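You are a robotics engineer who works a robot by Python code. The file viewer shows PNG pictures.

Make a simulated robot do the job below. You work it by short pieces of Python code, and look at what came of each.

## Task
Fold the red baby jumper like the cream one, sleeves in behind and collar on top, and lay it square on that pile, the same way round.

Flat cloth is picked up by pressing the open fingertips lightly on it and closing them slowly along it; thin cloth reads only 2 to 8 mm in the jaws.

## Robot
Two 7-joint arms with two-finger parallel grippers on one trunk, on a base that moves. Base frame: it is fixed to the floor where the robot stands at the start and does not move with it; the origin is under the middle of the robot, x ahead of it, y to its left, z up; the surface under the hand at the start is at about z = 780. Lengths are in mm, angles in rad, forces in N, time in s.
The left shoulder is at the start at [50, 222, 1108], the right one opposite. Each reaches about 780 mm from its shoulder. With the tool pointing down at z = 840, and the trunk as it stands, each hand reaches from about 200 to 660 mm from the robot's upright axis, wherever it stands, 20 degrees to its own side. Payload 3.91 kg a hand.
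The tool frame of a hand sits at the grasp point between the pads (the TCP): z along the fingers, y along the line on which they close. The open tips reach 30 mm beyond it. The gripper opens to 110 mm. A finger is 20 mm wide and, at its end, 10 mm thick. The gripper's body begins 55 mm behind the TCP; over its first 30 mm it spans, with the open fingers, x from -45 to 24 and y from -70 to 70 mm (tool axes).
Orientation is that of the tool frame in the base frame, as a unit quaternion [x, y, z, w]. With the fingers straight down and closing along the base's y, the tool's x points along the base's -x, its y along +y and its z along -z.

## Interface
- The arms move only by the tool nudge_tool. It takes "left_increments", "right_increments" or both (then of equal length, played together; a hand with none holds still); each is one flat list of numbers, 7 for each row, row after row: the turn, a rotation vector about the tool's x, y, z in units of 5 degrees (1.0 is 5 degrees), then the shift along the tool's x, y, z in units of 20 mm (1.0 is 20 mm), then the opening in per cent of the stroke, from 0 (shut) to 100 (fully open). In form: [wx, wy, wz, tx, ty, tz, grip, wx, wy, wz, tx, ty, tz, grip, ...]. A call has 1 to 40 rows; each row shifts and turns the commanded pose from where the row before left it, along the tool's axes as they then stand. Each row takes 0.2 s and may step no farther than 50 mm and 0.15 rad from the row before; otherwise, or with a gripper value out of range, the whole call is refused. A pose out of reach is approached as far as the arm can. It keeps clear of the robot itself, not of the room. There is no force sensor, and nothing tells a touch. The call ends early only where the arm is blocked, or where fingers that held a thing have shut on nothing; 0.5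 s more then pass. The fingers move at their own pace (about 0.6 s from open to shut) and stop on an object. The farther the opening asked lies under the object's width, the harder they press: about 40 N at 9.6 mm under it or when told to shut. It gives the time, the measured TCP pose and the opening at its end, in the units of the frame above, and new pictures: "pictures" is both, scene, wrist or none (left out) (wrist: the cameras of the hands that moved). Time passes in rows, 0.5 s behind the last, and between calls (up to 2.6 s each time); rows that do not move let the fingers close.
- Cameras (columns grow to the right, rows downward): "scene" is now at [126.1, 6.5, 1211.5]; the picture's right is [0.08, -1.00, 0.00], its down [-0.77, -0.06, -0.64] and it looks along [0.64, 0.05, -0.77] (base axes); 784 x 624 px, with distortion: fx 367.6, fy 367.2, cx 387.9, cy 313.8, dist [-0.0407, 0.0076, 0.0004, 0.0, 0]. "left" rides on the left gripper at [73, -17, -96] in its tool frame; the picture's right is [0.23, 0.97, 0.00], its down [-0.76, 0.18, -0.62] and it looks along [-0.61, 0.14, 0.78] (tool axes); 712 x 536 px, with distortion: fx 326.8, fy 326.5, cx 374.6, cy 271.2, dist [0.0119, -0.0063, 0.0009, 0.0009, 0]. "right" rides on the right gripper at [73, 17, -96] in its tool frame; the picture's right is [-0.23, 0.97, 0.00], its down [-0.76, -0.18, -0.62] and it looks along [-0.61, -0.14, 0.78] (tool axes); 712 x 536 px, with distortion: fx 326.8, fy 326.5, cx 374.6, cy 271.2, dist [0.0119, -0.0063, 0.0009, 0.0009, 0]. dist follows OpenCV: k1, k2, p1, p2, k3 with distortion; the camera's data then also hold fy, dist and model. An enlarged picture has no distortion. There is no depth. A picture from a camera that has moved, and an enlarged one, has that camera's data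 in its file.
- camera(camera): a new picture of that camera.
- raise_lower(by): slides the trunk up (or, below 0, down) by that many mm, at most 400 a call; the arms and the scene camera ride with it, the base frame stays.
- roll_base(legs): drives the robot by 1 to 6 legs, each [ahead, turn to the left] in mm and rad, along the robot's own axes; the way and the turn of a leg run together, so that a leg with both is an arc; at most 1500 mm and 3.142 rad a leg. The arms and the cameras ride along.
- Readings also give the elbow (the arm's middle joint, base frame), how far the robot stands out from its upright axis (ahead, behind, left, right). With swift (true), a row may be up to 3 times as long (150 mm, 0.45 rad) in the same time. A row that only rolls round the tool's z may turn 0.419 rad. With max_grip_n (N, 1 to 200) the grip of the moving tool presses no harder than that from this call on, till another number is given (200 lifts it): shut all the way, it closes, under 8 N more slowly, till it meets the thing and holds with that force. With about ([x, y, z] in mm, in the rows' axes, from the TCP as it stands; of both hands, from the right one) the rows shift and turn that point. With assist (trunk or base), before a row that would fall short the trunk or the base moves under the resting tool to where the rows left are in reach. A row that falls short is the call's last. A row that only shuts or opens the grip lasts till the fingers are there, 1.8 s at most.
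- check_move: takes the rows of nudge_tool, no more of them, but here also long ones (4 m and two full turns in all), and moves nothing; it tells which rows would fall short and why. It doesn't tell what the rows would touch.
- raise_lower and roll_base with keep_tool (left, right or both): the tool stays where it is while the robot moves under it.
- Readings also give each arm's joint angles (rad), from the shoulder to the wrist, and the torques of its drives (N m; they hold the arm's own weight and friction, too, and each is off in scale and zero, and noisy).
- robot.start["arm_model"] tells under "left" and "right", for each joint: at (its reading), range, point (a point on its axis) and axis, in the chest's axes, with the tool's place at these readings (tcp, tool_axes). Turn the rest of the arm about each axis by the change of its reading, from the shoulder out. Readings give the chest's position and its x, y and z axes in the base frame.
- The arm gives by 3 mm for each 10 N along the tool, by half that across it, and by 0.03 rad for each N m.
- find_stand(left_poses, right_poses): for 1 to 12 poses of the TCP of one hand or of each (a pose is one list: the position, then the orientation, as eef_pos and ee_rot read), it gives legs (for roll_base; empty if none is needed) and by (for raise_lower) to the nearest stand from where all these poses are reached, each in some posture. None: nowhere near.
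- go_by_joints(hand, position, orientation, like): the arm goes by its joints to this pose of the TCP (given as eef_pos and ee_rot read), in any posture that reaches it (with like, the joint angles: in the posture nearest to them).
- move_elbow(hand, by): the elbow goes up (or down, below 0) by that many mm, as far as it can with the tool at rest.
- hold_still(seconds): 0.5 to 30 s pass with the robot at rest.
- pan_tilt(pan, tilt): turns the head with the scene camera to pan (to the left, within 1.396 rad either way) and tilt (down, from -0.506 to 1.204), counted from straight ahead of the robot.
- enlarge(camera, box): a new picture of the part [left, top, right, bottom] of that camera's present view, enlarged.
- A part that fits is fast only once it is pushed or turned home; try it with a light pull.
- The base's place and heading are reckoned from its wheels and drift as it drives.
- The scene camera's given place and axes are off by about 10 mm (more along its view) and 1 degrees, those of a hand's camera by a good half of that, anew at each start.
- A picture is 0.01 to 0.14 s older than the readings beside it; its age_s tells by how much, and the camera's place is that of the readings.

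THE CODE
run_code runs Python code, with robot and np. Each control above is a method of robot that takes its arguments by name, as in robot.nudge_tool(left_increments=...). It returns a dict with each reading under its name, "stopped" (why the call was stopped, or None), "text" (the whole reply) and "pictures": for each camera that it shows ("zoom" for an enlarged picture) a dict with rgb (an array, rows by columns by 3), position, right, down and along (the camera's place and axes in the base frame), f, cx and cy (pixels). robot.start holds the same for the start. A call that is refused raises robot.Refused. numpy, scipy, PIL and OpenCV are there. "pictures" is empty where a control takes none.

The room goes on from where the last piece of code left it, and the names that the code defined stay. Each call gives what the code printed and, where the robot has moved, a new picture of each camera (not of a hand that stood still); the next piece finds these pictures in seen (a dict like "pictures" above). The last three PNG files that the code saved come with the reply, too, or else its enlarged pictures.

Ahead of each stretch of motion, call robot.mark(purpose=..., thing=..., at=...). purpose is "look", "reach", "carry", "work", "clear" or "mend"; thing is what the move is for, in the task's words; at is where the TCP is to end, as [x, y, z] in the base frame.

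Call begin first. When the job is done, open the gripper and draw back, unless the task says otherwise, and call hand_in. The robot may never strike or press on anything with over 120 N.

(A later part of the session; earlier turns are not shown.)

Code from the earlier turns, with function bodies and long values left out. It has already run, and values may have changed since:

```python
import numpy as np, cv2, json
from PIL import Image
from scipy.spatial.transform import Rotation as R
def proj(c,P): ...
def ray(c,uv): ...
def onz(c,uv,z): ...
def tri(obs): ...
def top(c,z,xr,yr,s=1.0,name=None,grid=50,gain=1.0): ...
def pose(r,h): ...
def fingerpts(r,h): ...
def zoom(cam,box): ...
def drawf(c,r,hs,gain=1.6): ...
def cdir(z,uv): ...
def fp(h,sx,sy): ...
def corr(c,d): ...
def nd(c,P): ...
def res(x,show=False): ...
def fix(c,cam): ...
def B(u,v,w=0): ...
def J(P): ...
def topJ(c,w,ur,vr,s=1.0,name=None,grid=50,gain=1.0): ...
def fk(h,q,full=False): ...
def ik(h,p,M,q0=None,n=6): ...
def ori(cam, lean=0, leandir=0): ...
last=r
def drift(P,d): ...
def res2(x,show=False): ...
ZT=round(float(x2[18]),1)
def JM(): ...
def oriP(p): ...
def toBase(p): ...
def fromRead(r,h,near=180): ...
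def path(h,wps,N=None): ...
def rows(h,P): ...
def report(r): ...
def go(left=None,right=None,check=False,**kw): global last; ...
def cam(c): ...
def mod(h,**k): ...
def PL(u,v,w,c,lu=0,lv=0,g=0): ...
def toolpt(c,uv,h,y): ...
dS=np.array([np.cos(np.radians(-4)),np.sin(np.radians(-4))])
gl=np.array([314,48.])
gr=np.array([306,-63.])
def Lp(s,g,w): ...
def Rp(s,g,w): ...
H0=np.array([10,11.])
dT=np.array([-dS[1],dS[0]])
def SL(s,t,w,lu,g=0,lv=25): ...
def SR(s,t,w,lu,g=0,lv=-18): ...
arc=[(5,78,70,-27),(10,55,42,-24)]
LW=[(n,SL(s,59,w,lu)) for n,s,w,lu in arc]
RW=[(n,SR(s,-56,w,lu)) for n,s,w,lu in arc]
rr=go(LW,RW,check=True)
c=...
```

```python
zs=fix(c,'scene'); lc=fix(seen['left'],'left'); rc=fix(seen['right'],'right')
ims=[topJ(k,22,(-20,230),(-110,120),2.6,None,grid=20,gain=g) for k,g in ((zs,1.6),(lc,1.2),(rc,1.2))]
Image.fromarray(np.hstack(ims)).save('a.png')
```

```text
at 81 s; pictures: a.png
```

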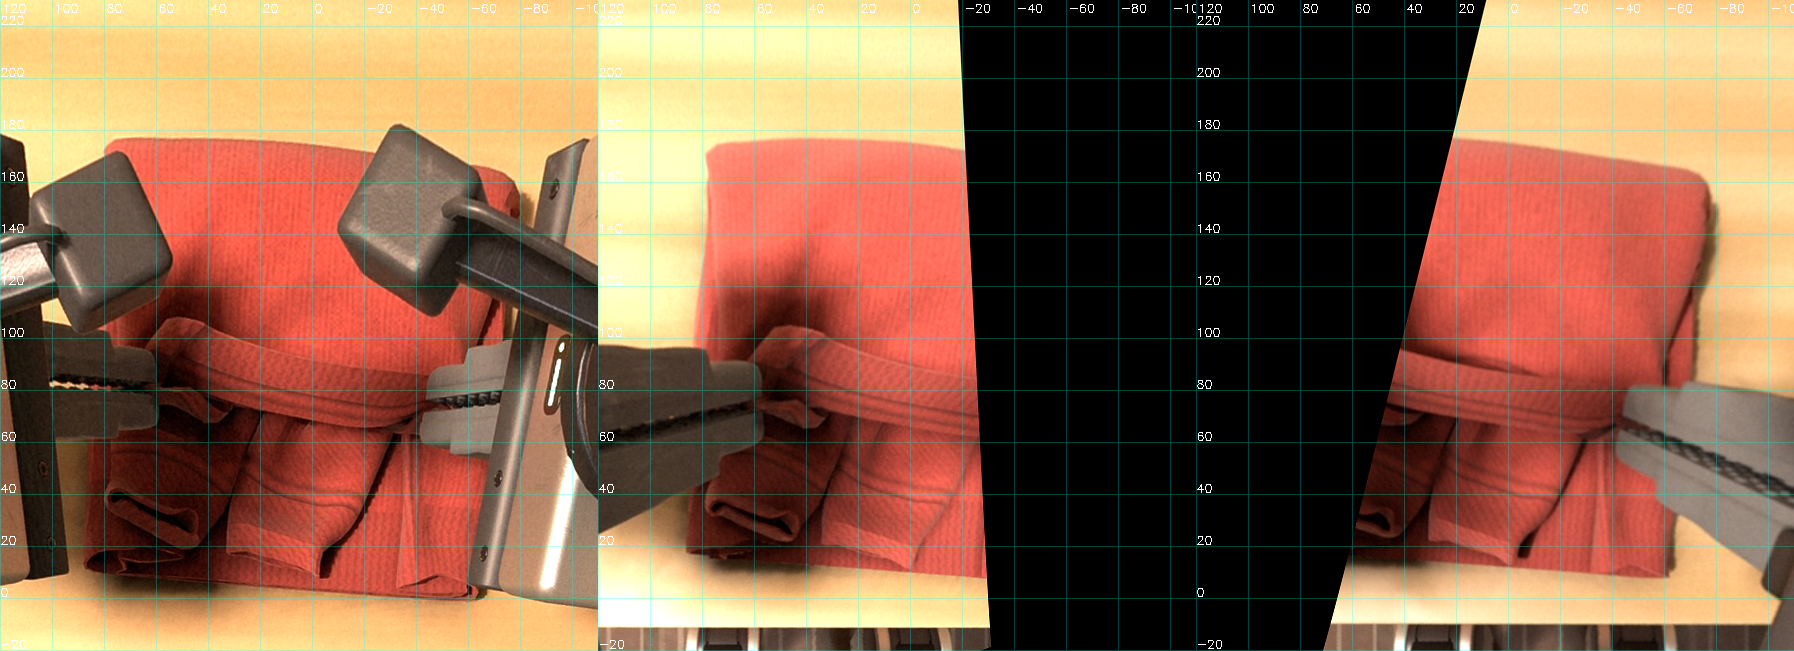

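```python
def both(seq): 
    return [(n,SL(s,59+dt,w,lu,g)) for n,s,dt,w,lu,g in seq],[(n,SR(s,-56-dt,w,lu,g)) for n,s,dt,w,lu,g in seq]
LW,RW=both([(4,44,0,36,-21,0),(5,41,0,36,-20,12),(6,37,0,37,-19,22),(11,24,22,85,-12,26),(17,60,95,125,-4,34)])
rr=go(LW,RW,check=True)
if 'every row' in rr['text']:
    robot.mark(purpose='clear',thing='shoulders of the red jumper',at=B(78,173,152).round().tolist())
    r=go(LW,RW)
    c=zoom('scene',[310,300,500,480])
    zs=fix(c,'scene'); lc=fix(seen['left'],'left'); rc=fix(seen['right'],'right')
    topJ(zs,22,(-20,230),(-110,120),4,'a.png',grid=20,gain=1.6)
    Image.fromarray(np.clip(c['rgb']*1.6,0,255).astype(np.uint8)).save('b.png')
```

```text
every row is in reach
left [ 80.1 160.6 123.8 265.8  -4.   24.9  34.8] err [-0.5  0.2 -1.2 -0.2 -0.  -0.1  0.8] 
   q [1.822, 1.18, -1.883, 2.248, -1.37, 1.042, -0.653] tq [8.53, -1.34, 4.59, -0.06, 0.06, -0.43, 0.02] elb [-95. 491. 357.]
right [  59.8 -144.   124.    85.9   -4.2  -17.9   34. ] err [ 0.5 -0.2 -1.  -0.1 -0.2  0.1  0. ] 
   q [1.936, 1.072, -1.965, 2.344, -1.457, 1.08, -0.276] tq [6.41, -1.07, 6.17, -0.67, -0.18, -0.38, 0.11] elb [ -68. -473.  380.]
stopped None chest [-271.     0.2  330.6] t 85.4
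at 85 s; pictures: scene, right, left, a.png, b.png
```

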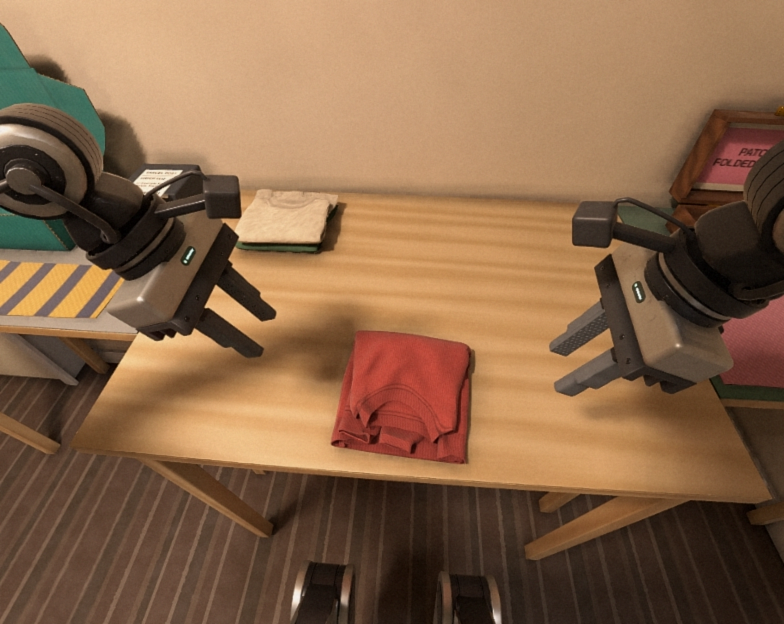

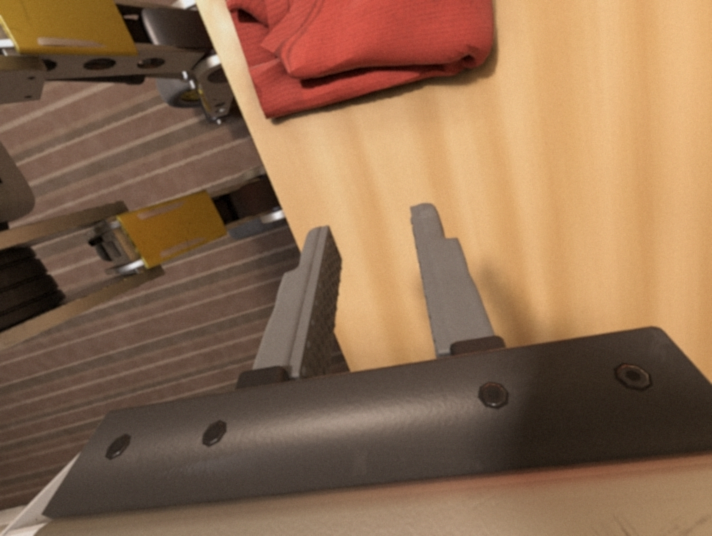

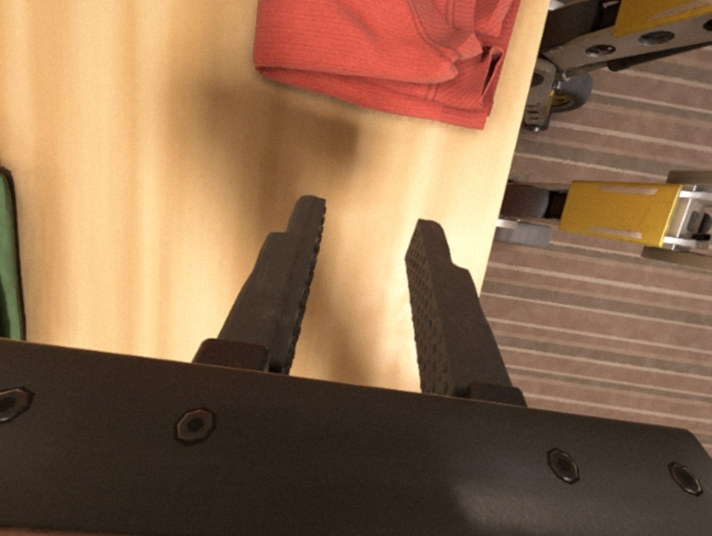

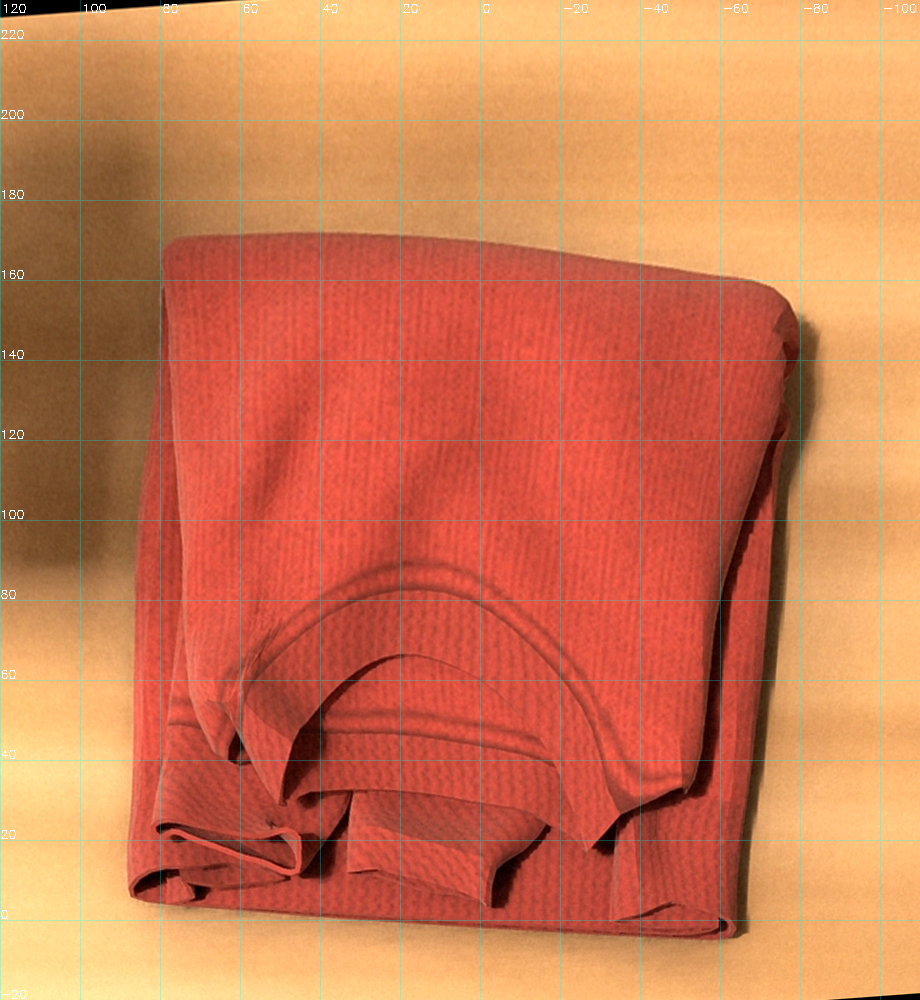

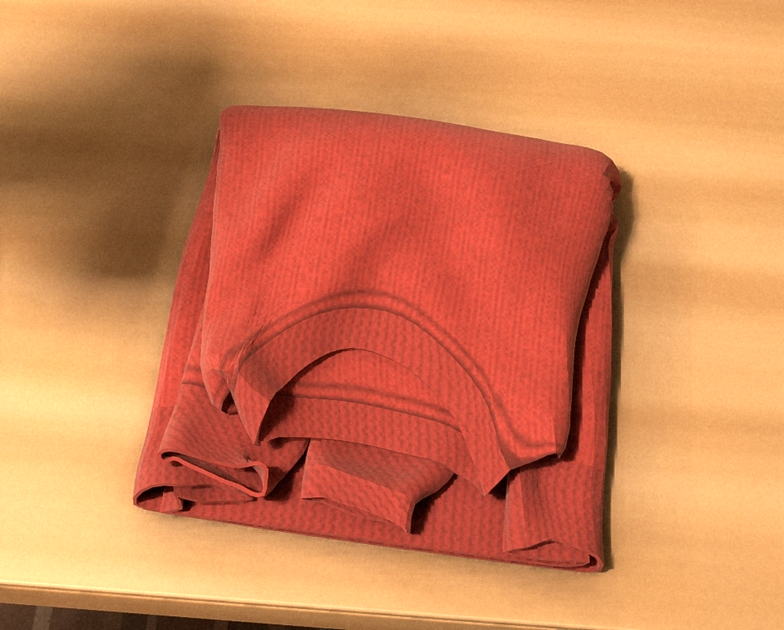

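```python
z2=fix(zoom('left',[240,0,540,150]),'left'); z3=fix(zoom('right',[215,0,515,140]),'right')
Image.fromarray(np.clip(np.hstack([z2['rgb'],z3['rgb']])*1.25,0,255).astype(np.uint8)).save('c.png')
ims=[np.hstack([topJ(k,w,(-20,200),(-100,110),2.6,None,grid=20,gain=g) for k,g in ((zs,1.6),(z2,1.2),(z3,1.2))]) for w in (22,32)]
Image.fromarray(np.vstack(ims)).save('a.png')
```

```text
at 85 s; pictures: c.png, a.png
```

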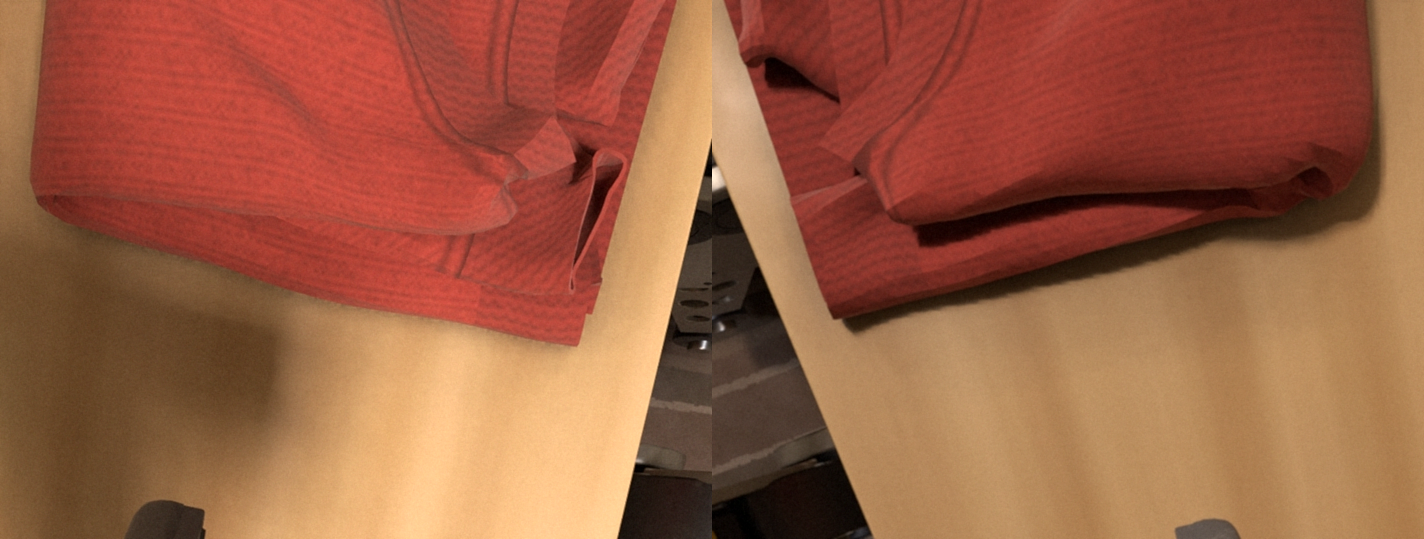

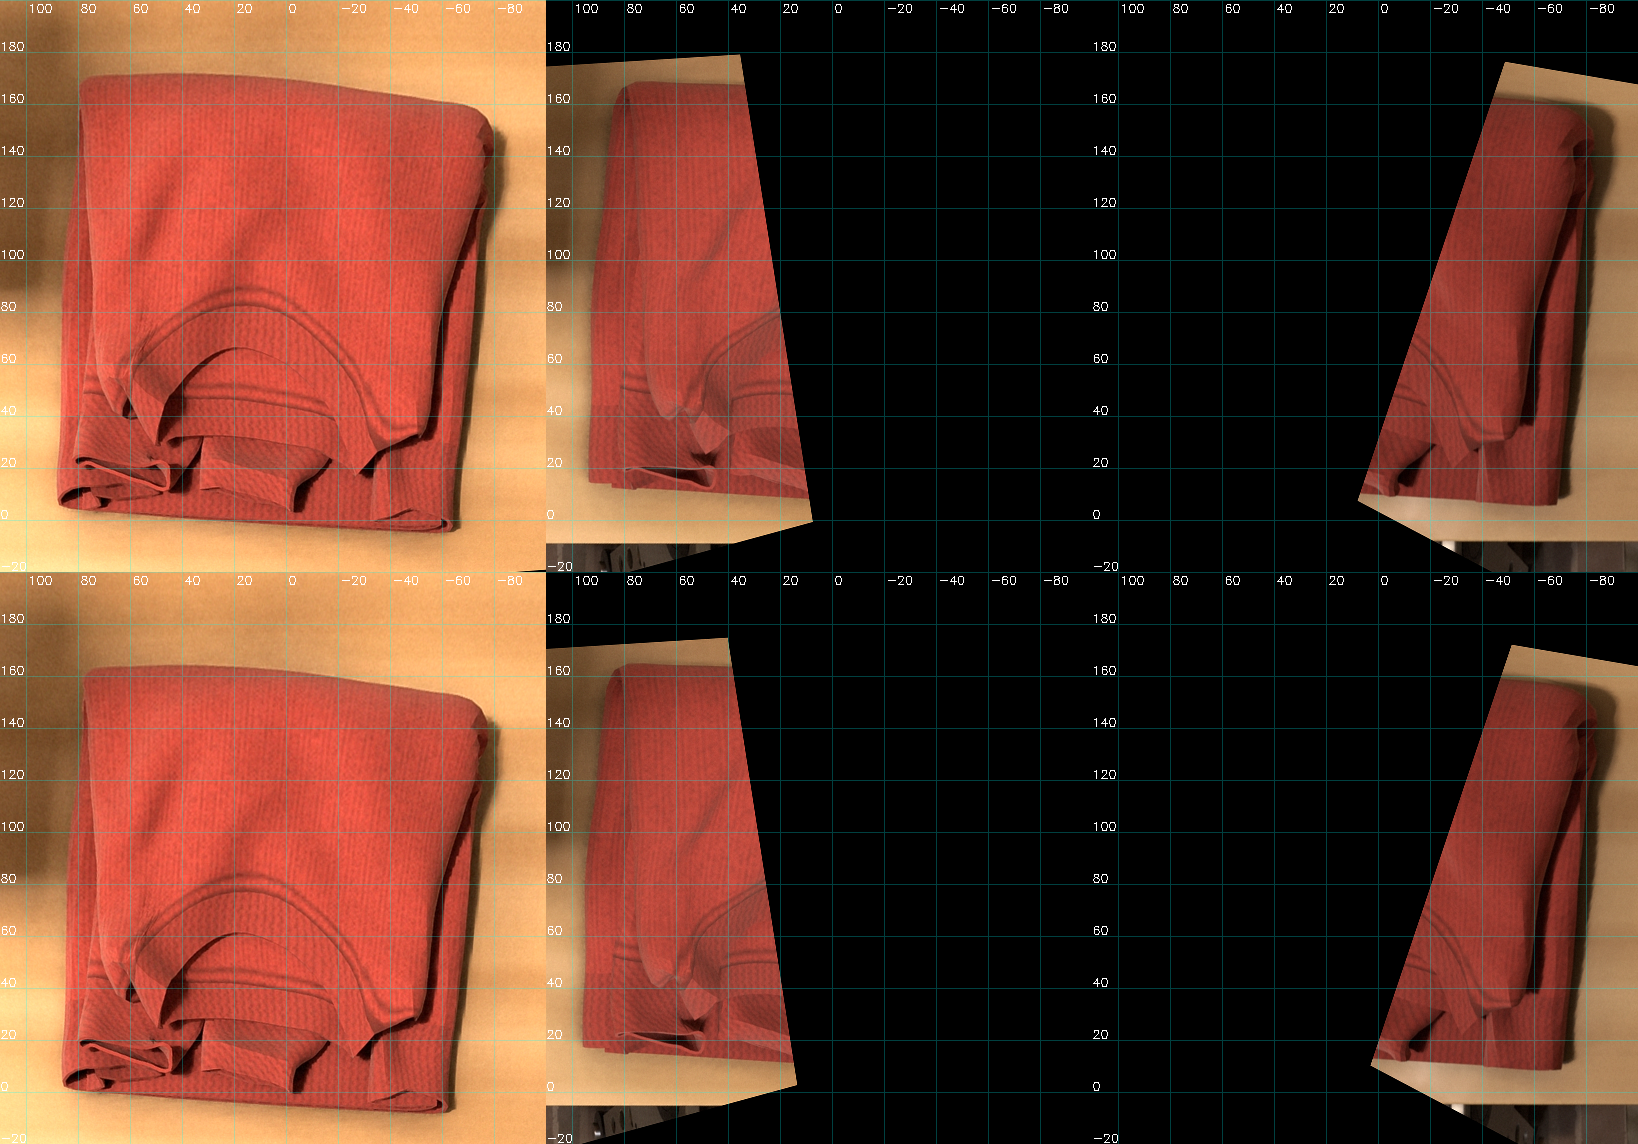

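```python
def iktest(h,p,stand,dz=0):
    su,sv,hd=stand; Rz=R.from_rotvec([0,0,-np.radians(hd)]).as_matrix()
    M=oriP(p); t=np.array(p[:3],float)-30*M[:,2]-[su,sv,330.3+dz]
    best=None
    for q7 in (0,-1.5,1.5):
        e_,q=ik(h,Rz@t,Rz@M,q0=[1.6,.4,-1.8,1.3,-1.3,1.1,q7],n=1)
        if best is None or e_<best[0]-.1: best=(e_,q)
    return best
for stand in [(-272,0,0),(-200,10,10),(-180,12,10),(-165,12,8)]:
    print(stand)
    for h,p in [('left',PL(440,297,105,360,-18,25)),('left',PL(412,300,55,360,-12,35)),('right',PL(440,189,105,0,-18,-25)),('right',PL(412,186,55,0,-12,-35)),('left',PL(143,103,10,360,0,18)),('right',PL(143,-3,10,0,0,-18))]:
        e_,q=iktest(h,p,stand); print('  ',h,p[:3],round(e_,1),q.round(2))
```

```text
(-272, 0, 0)
   left [440, 297, 105] 24.3 [ 1.52  0.33 -1.73  0.14 -0.89  1.21 -0.29]
   left [412, 300, 55] 33.5 [ 1.41  0.39 -1.78  0.14 -0.67  1.27 -0.38]
   right [440, 189, 105] 73.6 [ 1.47 -0.35 -1.57  0.28 -1.46  0.78  0.58]
   right [412, 186, 55] 61.1 [ 1.37 -0.35 -1.57  0.2  -1.21  0.76  0.37]
   left [143, 103, 10] 0.0 [ 1.57  0.73 -1.94  1.85 -1.52  0.93  1.06]
   right [143, -3, 10] 0.0 [ 1.54  0.43 -1.9   1.73 -1.56  0.93  1.27]
(-200, 10, 10)
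   left [440, 297, 105] 0.0 [ 1.51  0.24 -1.59  0.32 -1.07  1.25 -0.19]
   left [412, 300, 55] 7.6 [ 1.41  0.21 -1.66  0.14 -0.81  1.36 -0.38]
   right [440, 189, 105] 0.0 [ 1.58 -0.09 -1.81  0.6  -1.31  0.91  0.82]
   right [412, 186, 55] 0.0 [ 1.46  0.06 -1.76  0.79 -1.22  0.75  0.75]
   left [143, 103, 10] 0.0 [ 1.51  0.57 -1.89  1.97 -1.65  0.97  1.21]
   right [143, -3, 10] 0.0 [ 1.35  0.78 -1.76  2.18 -1.91  1.07  1.63]
(-180, 12, 10)
   left [440, 297, 105] 0.0 [ 1.53  0.43 -1.64  0.69 -1.09  1.16 -0.03]
   left [412, 300, 55] 0.0 [ 1.39  0.39 -1.54  0.48 -0.96  1.29 -0.23]
   right [440, 189, 105] 0.0 [ 1.61 -0.   -1.84  0.82 -1.37  0.87  0.98]
   right [412, 186, 55] 0.0 [ 1.49  0.13 -1.81  0.96 -1.28  0.7   0.89]
   left [143, 103, 10] 0.0 [ 1.47  0.6  -1.86  2.05 -1.72  1.    1.28]
   right [143, -3, 10] 0.0 [ 1.31  0.79 -1.73  2.25 -1.97  1.11  1.69]
(-165, 12, 8)
   left [440, 297, 105] 0.0 [ 1.55  0.59 -1.68  0.92 -1.1   1.09  0.07]
   left [412, 300, 55] 0.0 [ 1.39  0.59 -1.58  0.78 -0.95  1.19 -0.13]
   right [440, 189, 105] 0.0 [ 1.62 -0.03 -1.84  0.86 -1.4   0.86  1.03]
   right [412, 186, 55] 0.0 [ 1.49  0.1  -1.82  1.   -1.31  0.69  0.93]
   left [143, 103, 10] 0.0 [ 1.43  0.67 -1.84  2.14 -1.79  1.03  1.35]
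   right [143, -3, 10] 0.0 [ 1.29  0.75 -1.72  2.27 -2.    1.14  1.71]
at 85 s; pictures: none, as the robot has not moved
```

```python
C0=np.array([94,7.])
LW=[(9,PL(92,55,90,212,-1,10,70)),(16,PL(*C0,45,176,0,0,90)),(22,PL(*C0,15,176,0,0,90))]
rr=go(LW,check=True)
if 'every row' in rr['text']:
    robot.mark(purpose='reach',thing='folded red jumper',at=B(*C0,45).round().tolist())
    r=go(LW)
    a=zoom('left',[120,0,620,380])
```

```text
every row is in reach
left [ 93.7   6.4  15.2 175.9   0.1   0.2  89.9] err [-0.3 -0.6  0.2 -0.1  0.1  0.2 -0.1] 
   q [1.658, 0.222, -1.986, 1.805, -1.574, 1.164, -1.653] tq [11.25, 0.12, 3.83, -0.57, 0.0, -0.09, -0.03] elb [ 71. 272. 348.]
right [  59.7 -144.   124.5   85.9   -4.2  -17.9   34. ] err [ 0.4 -0.2 -0.5 -0.1 -0.2  0.1  0. ] 
   q [1.962, 1.066, -1.993, 2.344, -1.452, 1.068, -0.278] tq [6.55, -1.42, 6.27, -0.81, -0.01, -0.33, 0.08] elb [ -68. -473.  384.]
stopped None chest [-271.2    0.3  330.8] t 90.3
at 90 s; pictures: scene, left, 184_zoom.png
```

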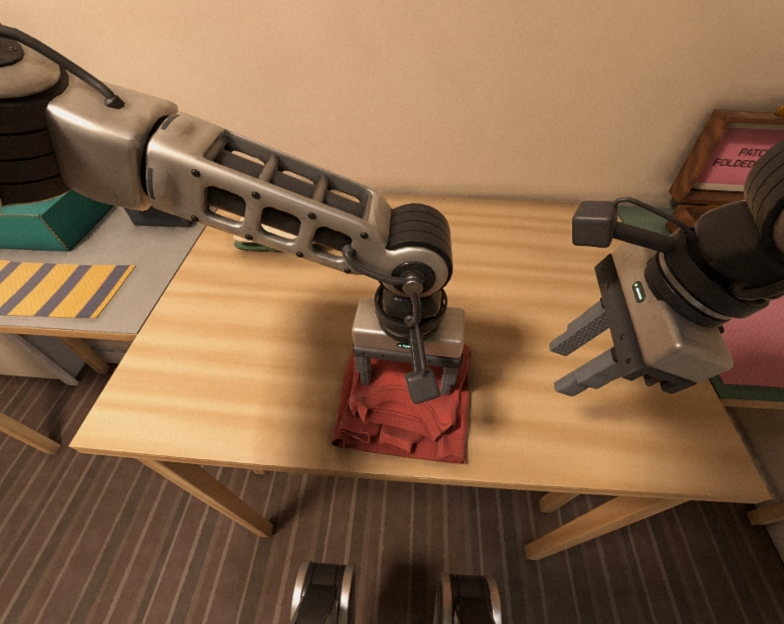

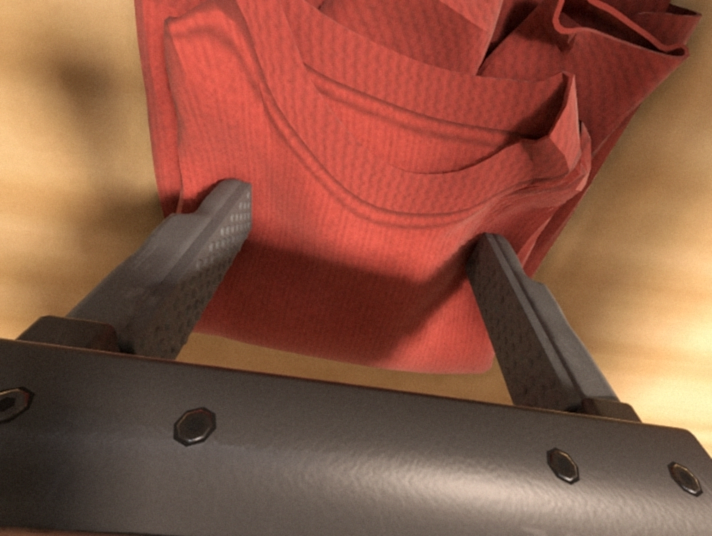

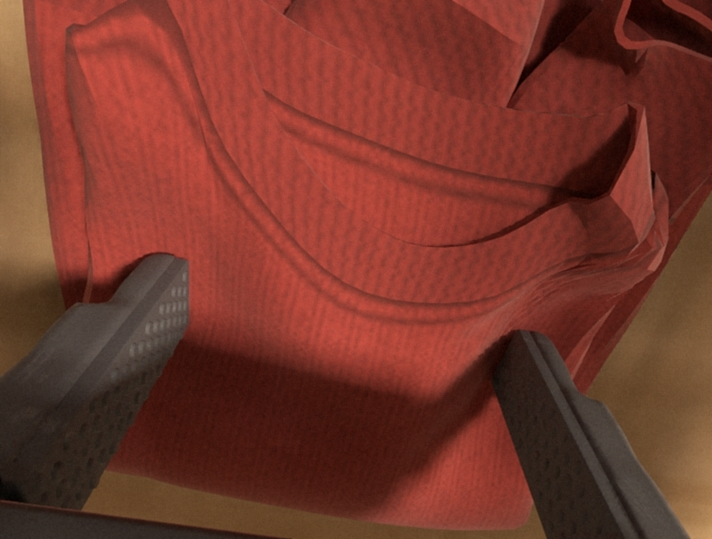

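```python
def TP(u,v,c,w=12.5,tilt=2.0):
    d=np.radians(c+90); return PL(u,v,w,c,tilt*np.cos(d),tilt*np.sin(d),90)
robot.mark(purpose='work',thing='folded red jumper',at=B(150,45,42).round().tolist())
LW=[(2,TP(*C0,176)),(7,TP(110,10,188)),(12,TP(124,16,206))]
r=go(LW)
a=zoom('scene',[300,290,510,480])
```

```text
left [123.4  15.2  13.4 205.7   1.1  -1.5  89.9] err [-0.6 -0.8  0.9 -0.3  0.2  0.3 -0.1] 
   q [1.642, 0.218, -1.979, 1.679, -1.525, 1.203, -1.264] tq [11.89, 0.01, 4.0, -1.1, -0.07, 0.06, 0.06] elb [ 73. 270. 344.]
right [  59.7 -144.   124.6   85.9   -4.2  -17.9   34. ] err [ 0.4 -0.2 -0.4 -0.1 -0.2  0.1  0. ] 
   q [1.962, 1.066, -1.991, 2.344, -1.45, 1.068, -0.278] tq [6.77, -1.14, 6.32, -0.87, -0.01, -0.33, 0.09] elb [ -68. -473.  384.]
stopped None chest [-271.3    0.3  330.7] t 92.9
at 93 s; pictures: scene, left, 187_zoom.png
```

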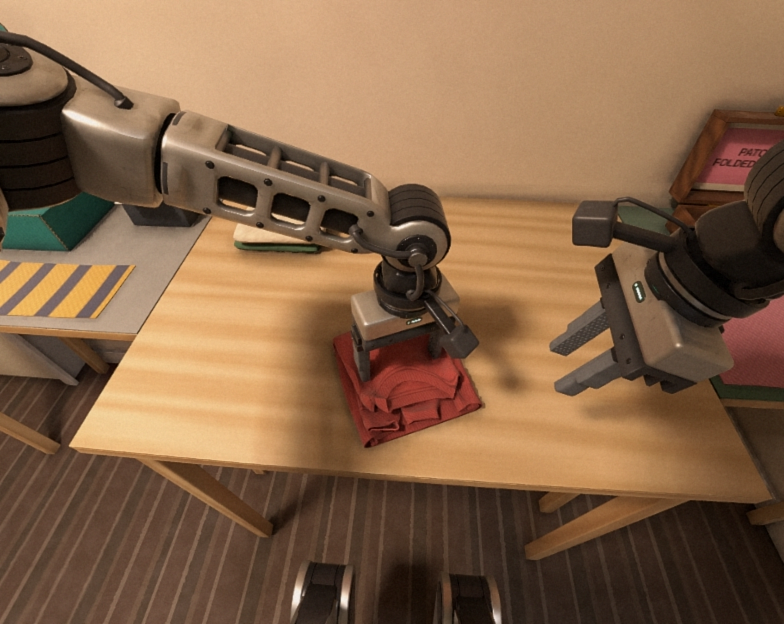

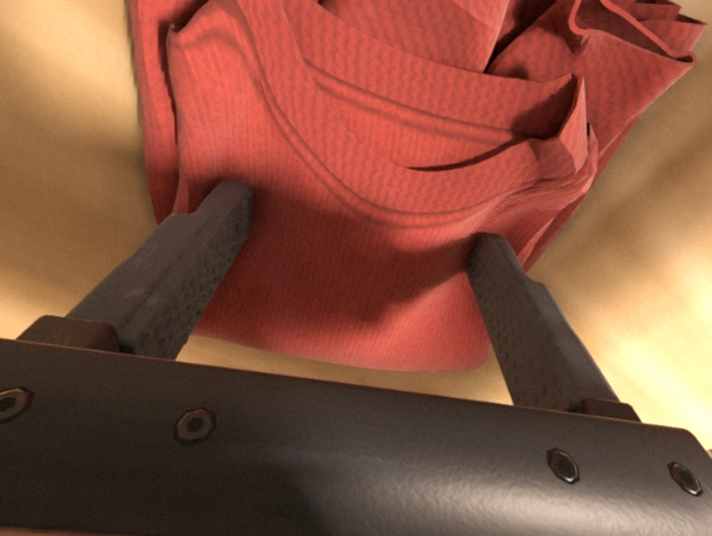

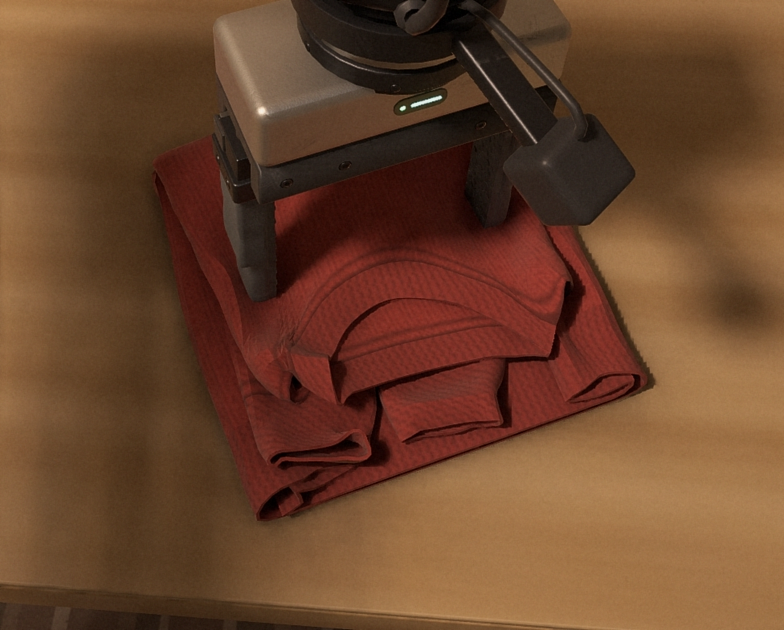

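```python
LW=[(4,TP(129,22,220)),(16,TP(155,60,290)),(25,TP(174,90,346)),(29,TP(178,96,360))]
rr=go(LW,check=True)
if 'every row' in rr['text']:
    robot.mark(purpose='work',thing='folded red jumper',at=B(178,96,42).round().tolist())
    r=go(LW)
    a=zoom('scene',[250,240,450,410])
    topJ(fix(a,'scene'),15,(60,300),(-20,220),3.5,'a.png',grid=20,gain=1.6)
```

```text
every row is in reach
left [178.2  95.2  13.2 359.7   0.2   2.2  89.5] err [ 0.2 -0.8  0.7 -0.3  0.2  0.2 -0.5] 
   q [1.689, 0.438, -2.058, 1.637, -1.463, 1.094, 1.136] tq [12.17, -0.01, 3.83, -1.32, -0.02, 0.06, 0.07] elb [ 54. 334. 354.]
right [  59.6 -144.   124.6   85.9   -4.2  -17.9   34. ] err [ 0.3 -0.2 -0.4 -0.1 -0.2  0.1  0. ] 
   q [1.962, 1.066, -1.991, 2.344, -1.45, 1.068, -0.278] tq [6.74, -1.24, 6.29, -0.81, -0.04, -0.34, 0.08] elb [ -68. -473.  384.]
stopped None chest [-271.3    0.2  330.6] t 99.0
at 99 s; pictures: scene, left, a.png
```

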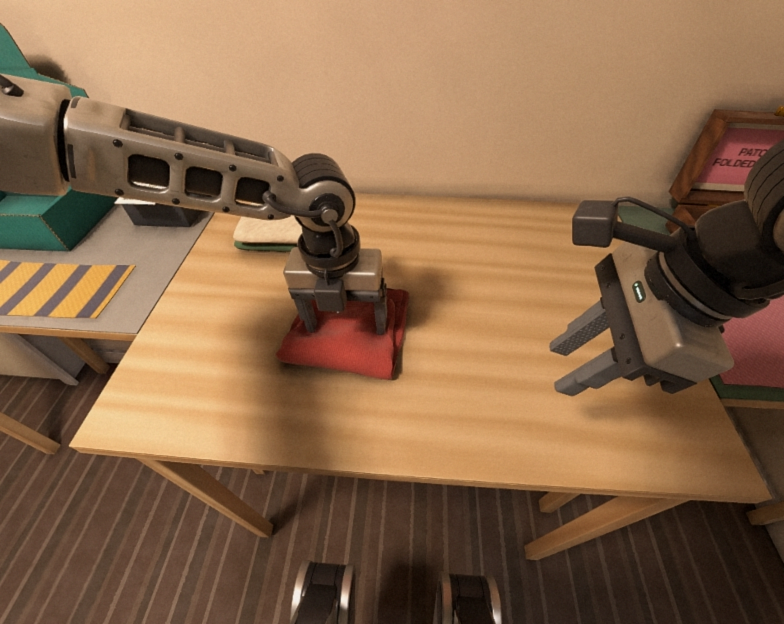

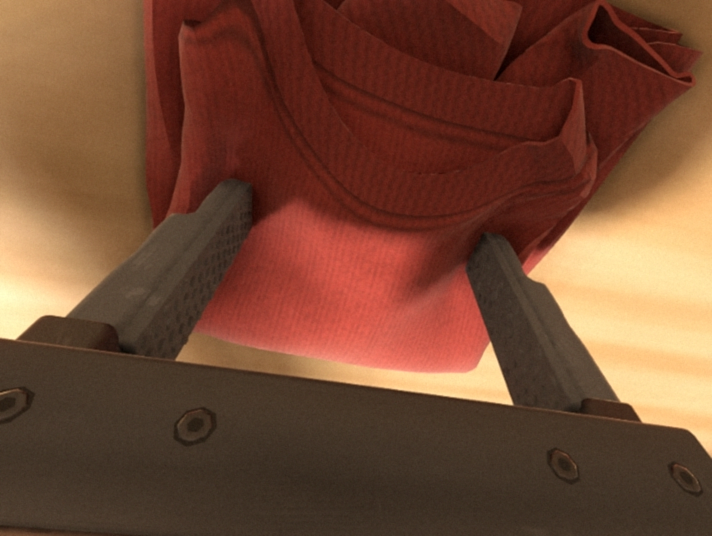

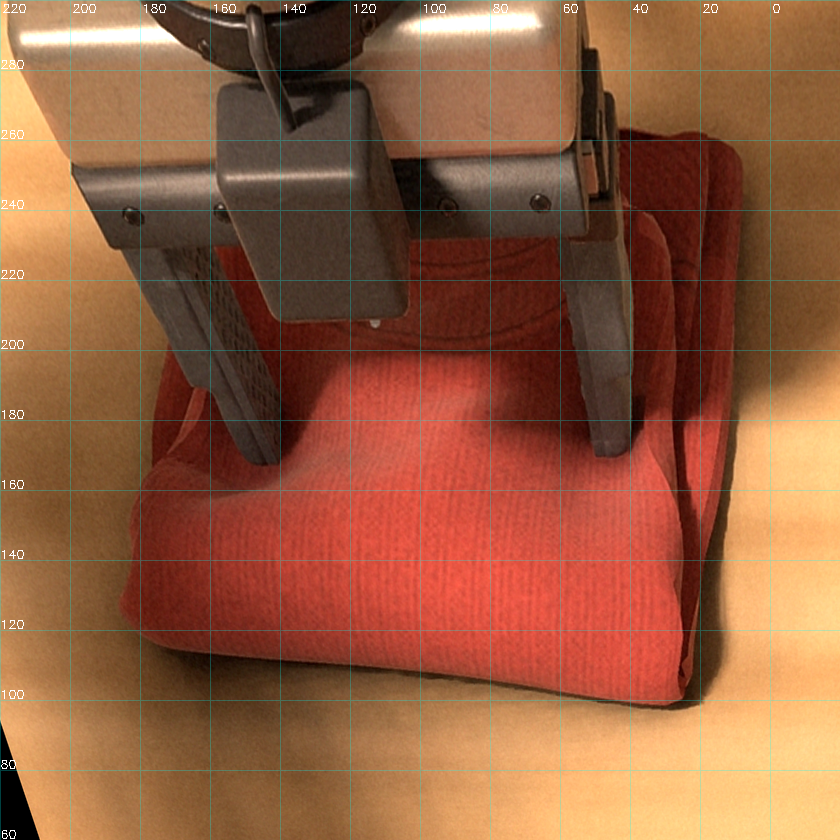

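```python
LW=[(3,TP(178,96,365)),(7,PL(178,97,55,365,0,3,90)),(16,PL(172,195,85,360,0,18,48))]
RW=[(5,PL(75,-130,120,70,-3,-18,36)),(18,PL(172,-5,85,0,0,-18,48))]
rr=go(LW,RW,check=True)
if 'every row' in rr['text']:
    robot.mark(purpose='reach',thing='sides of the folded red jumper',at=B(172,204,113).round().tolist())
    r=go(LW,RW)
    a=zoom('scene',[250,240,450,410])
    topJ(fix(a,'scene'),15,(60,300),(-20,220),3.5,'a.png',grid=20,gain=1.6)
```

```text
every row is in reach
left [172.  194.6  84.4 360.   -0.   18.1  48.1] err [ 0.  -0.4 -0.6  0.  -0.   0.1  0.1] 
   q [1.768, 0.941, -1.95, 1.789, -1.262, 1.112, 0.733] tq [11.85, -1.39, 5.08, -0.71, 0.17, -0.23, -0.03] elb [-35. 453. 360.]
right [172.7  -5.1  83.9   0.1  -0.1 -17.9  48.8] err [ 0.7 -0.1 -1.1  0.1 -0.1  0.1  0.8] 
   q [1.787, 0.407, -1.972, 1.676, -1.264, 0.955, 1.141] tq [10.95, 0.64, 7.41, -1.27, 0.0, -0.32, 0.03] elb [  56. -321.  382.]
stopped None chest [-271.     0.2  329.7] t 103.2
at 103 s; pictures: scene, right, left, a.png
```

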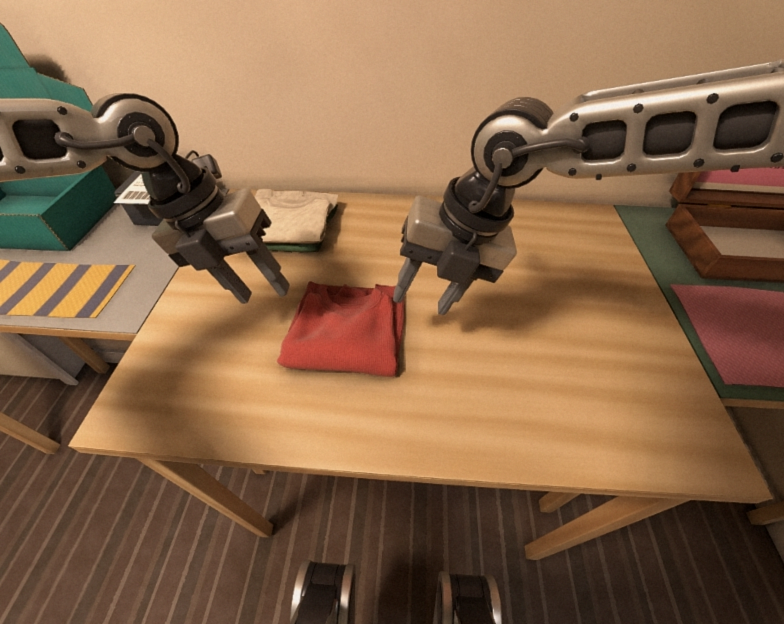

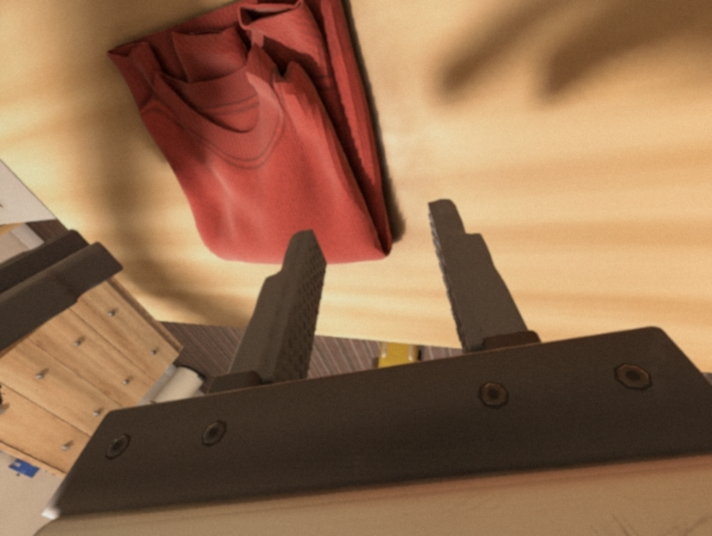

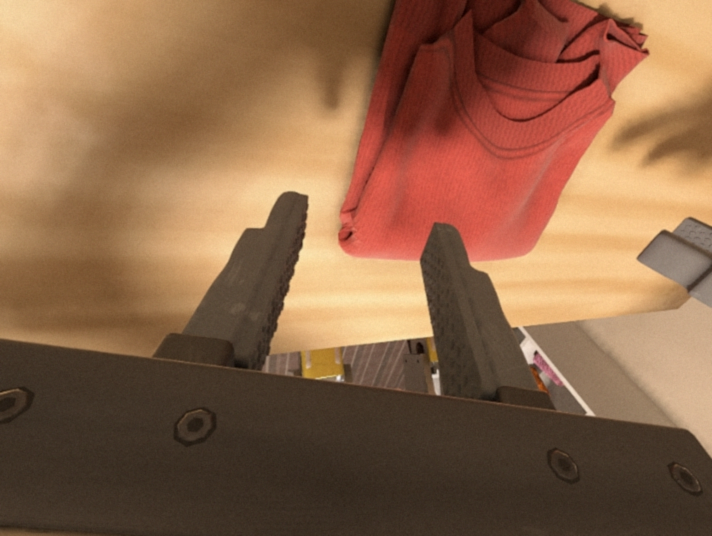

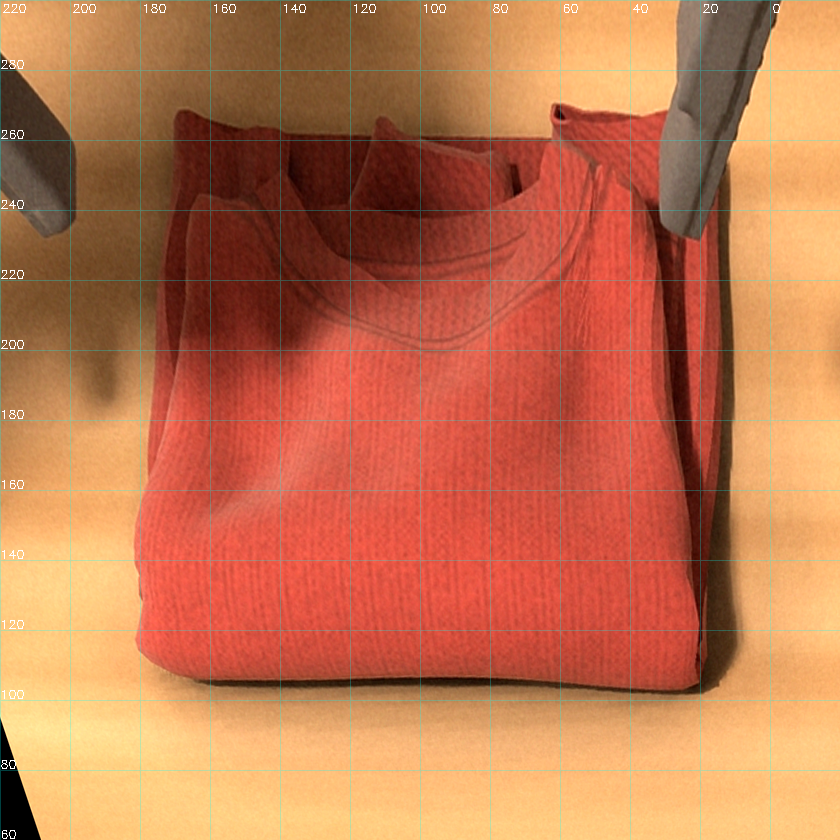

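```python
sb=cam('scene'); before=dict(last)
ztab0={n:zoom('scene',bx) for n,bx in (('farR',[585,180,645,230]),('nearL',[45,425,105,475]),('nearR',[724,475,784,525]),('pile',[225,175,350,265]))}
robot.mark(purpose='reach',thing='sides of the folded red jumper',at=B(172,204,113).round().tolist())
r=robot.roll_base(legs=[[100,0.157]],keep_tool='both'); last=r; report(r); print(r['text'][-400:])
```

```text
left [170.7 194.7  84.2 359.9  -0.3  17.9  48.1] err [-1.3 -0.3 -0.8 -0.1 -0.3 -0.1  0.1] 
   q [1.799, 0.892, -1.969, 2.077, -1.36, 1.052, 0.916] tq [10.38, -1.23, 4.98, -0.46, 0.1, -0.29, 0.02] elb [  1. 484. 367.]
right [171.8  -5.6  83.9  -0.2  -0.1 -17.9  48.8] err [-0.2 -0.6 -1.1 -0.2 -0.1  0.1  0.8] 
   q [1.955, 0.675, -2.129, 2.236, -1.541, 0.834, 1.642] tq [8.73, -0.06, 6.15, -0.61, -0.19, -0.33, 0.1] elb [ 167. -337.  410.]
stopped None chest [-172.7    8.   329.3] t 106.2
.541, 0.834, 1.642]
right_joint torques: [8.73, -0.06, 6.15, -0.61, -0.19, -0.33, 0.1]
right_elbow: [515.0, -304.0, 1188.0]
trunk travel left (down, up): [-349.0, 133.0]
robot x, y, heading: [234.9, 89.4, -0.002]
stands out: [480.0, 290.0, 510.0, 460.0]
chest position: [236.9, 91.9, 1107.0]
chest axes: [[1.0, -0.0035, 0.0001], [0.0035, 1.0, 0.0], [-0.0001, 0.0, 1.0]]
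head pan, tilt: [0.077, 0.878]
at 106 s; pictures: scene, 199_zoom.png, 200_zoom.png, 201_zoom.png
```

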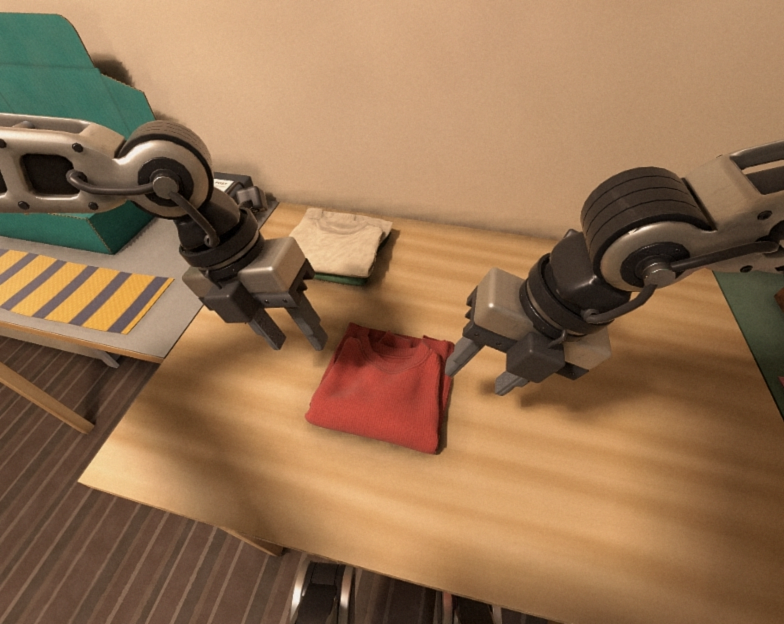

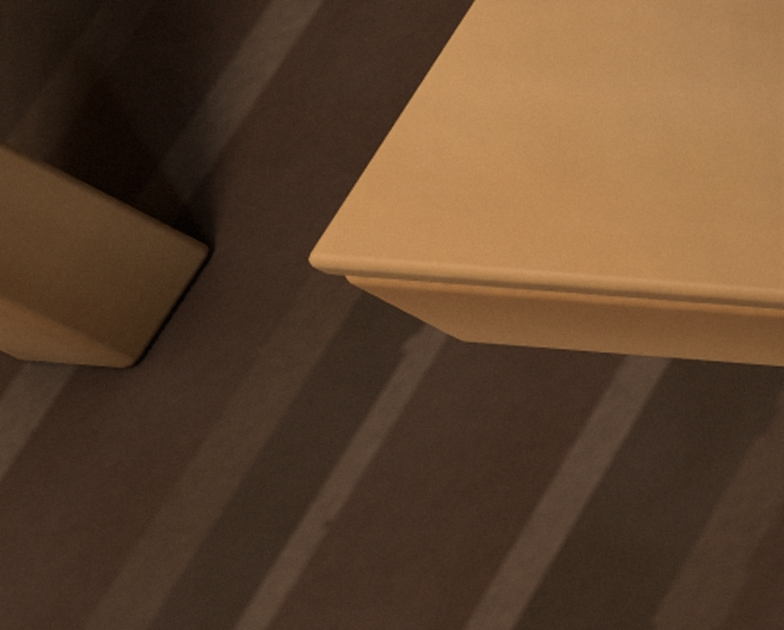

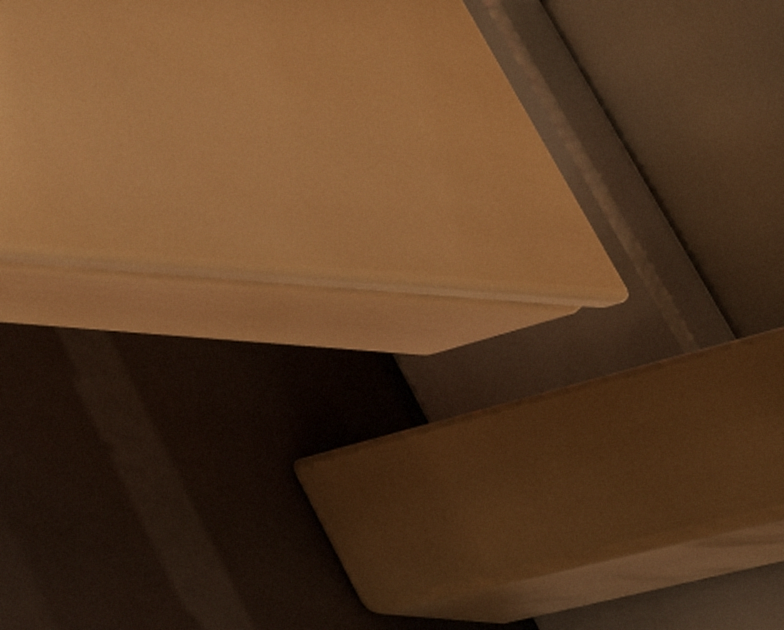

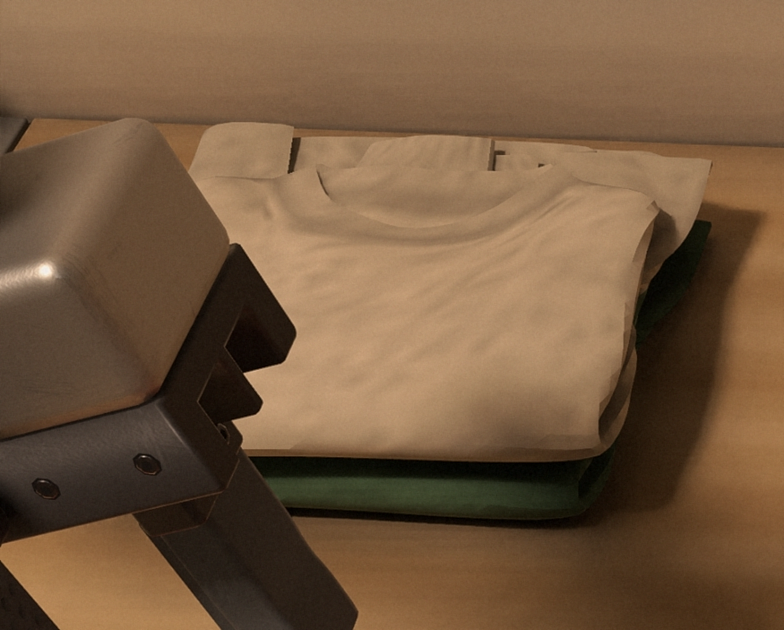

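```python
sc=cam('scene'); print('table near-left',J(onz(sc,(78,482),ZT-0.9)).round(1),'(was -14.5, 410.8)')
za=fix(zoom('scene',[290,305,475,465]),'scene'); zb=fix(zoom('scene',[270,190,410,300]),'scene')
topJ(za,15,(60,300),(-20,220),3.5,'a.png',grid=20,gain=1.6)
topJ(zb,30,(300,560),(140,380),4,'b.png',grid=20,gain=1.4)
lc=cam('left'); rc=cam('right')
Image.fromarray(np.hstack([topJ(k,15,(60,300),(-20,220),3,None,grid=20,gain=1.3) for k in (lc,rc)])).save('c.png')
```

```text
table near-left [-16.3 410.2  -0.9] (was -14.5, 410.8)
at 106 s; pictures: a.png, b.png, c.png
```

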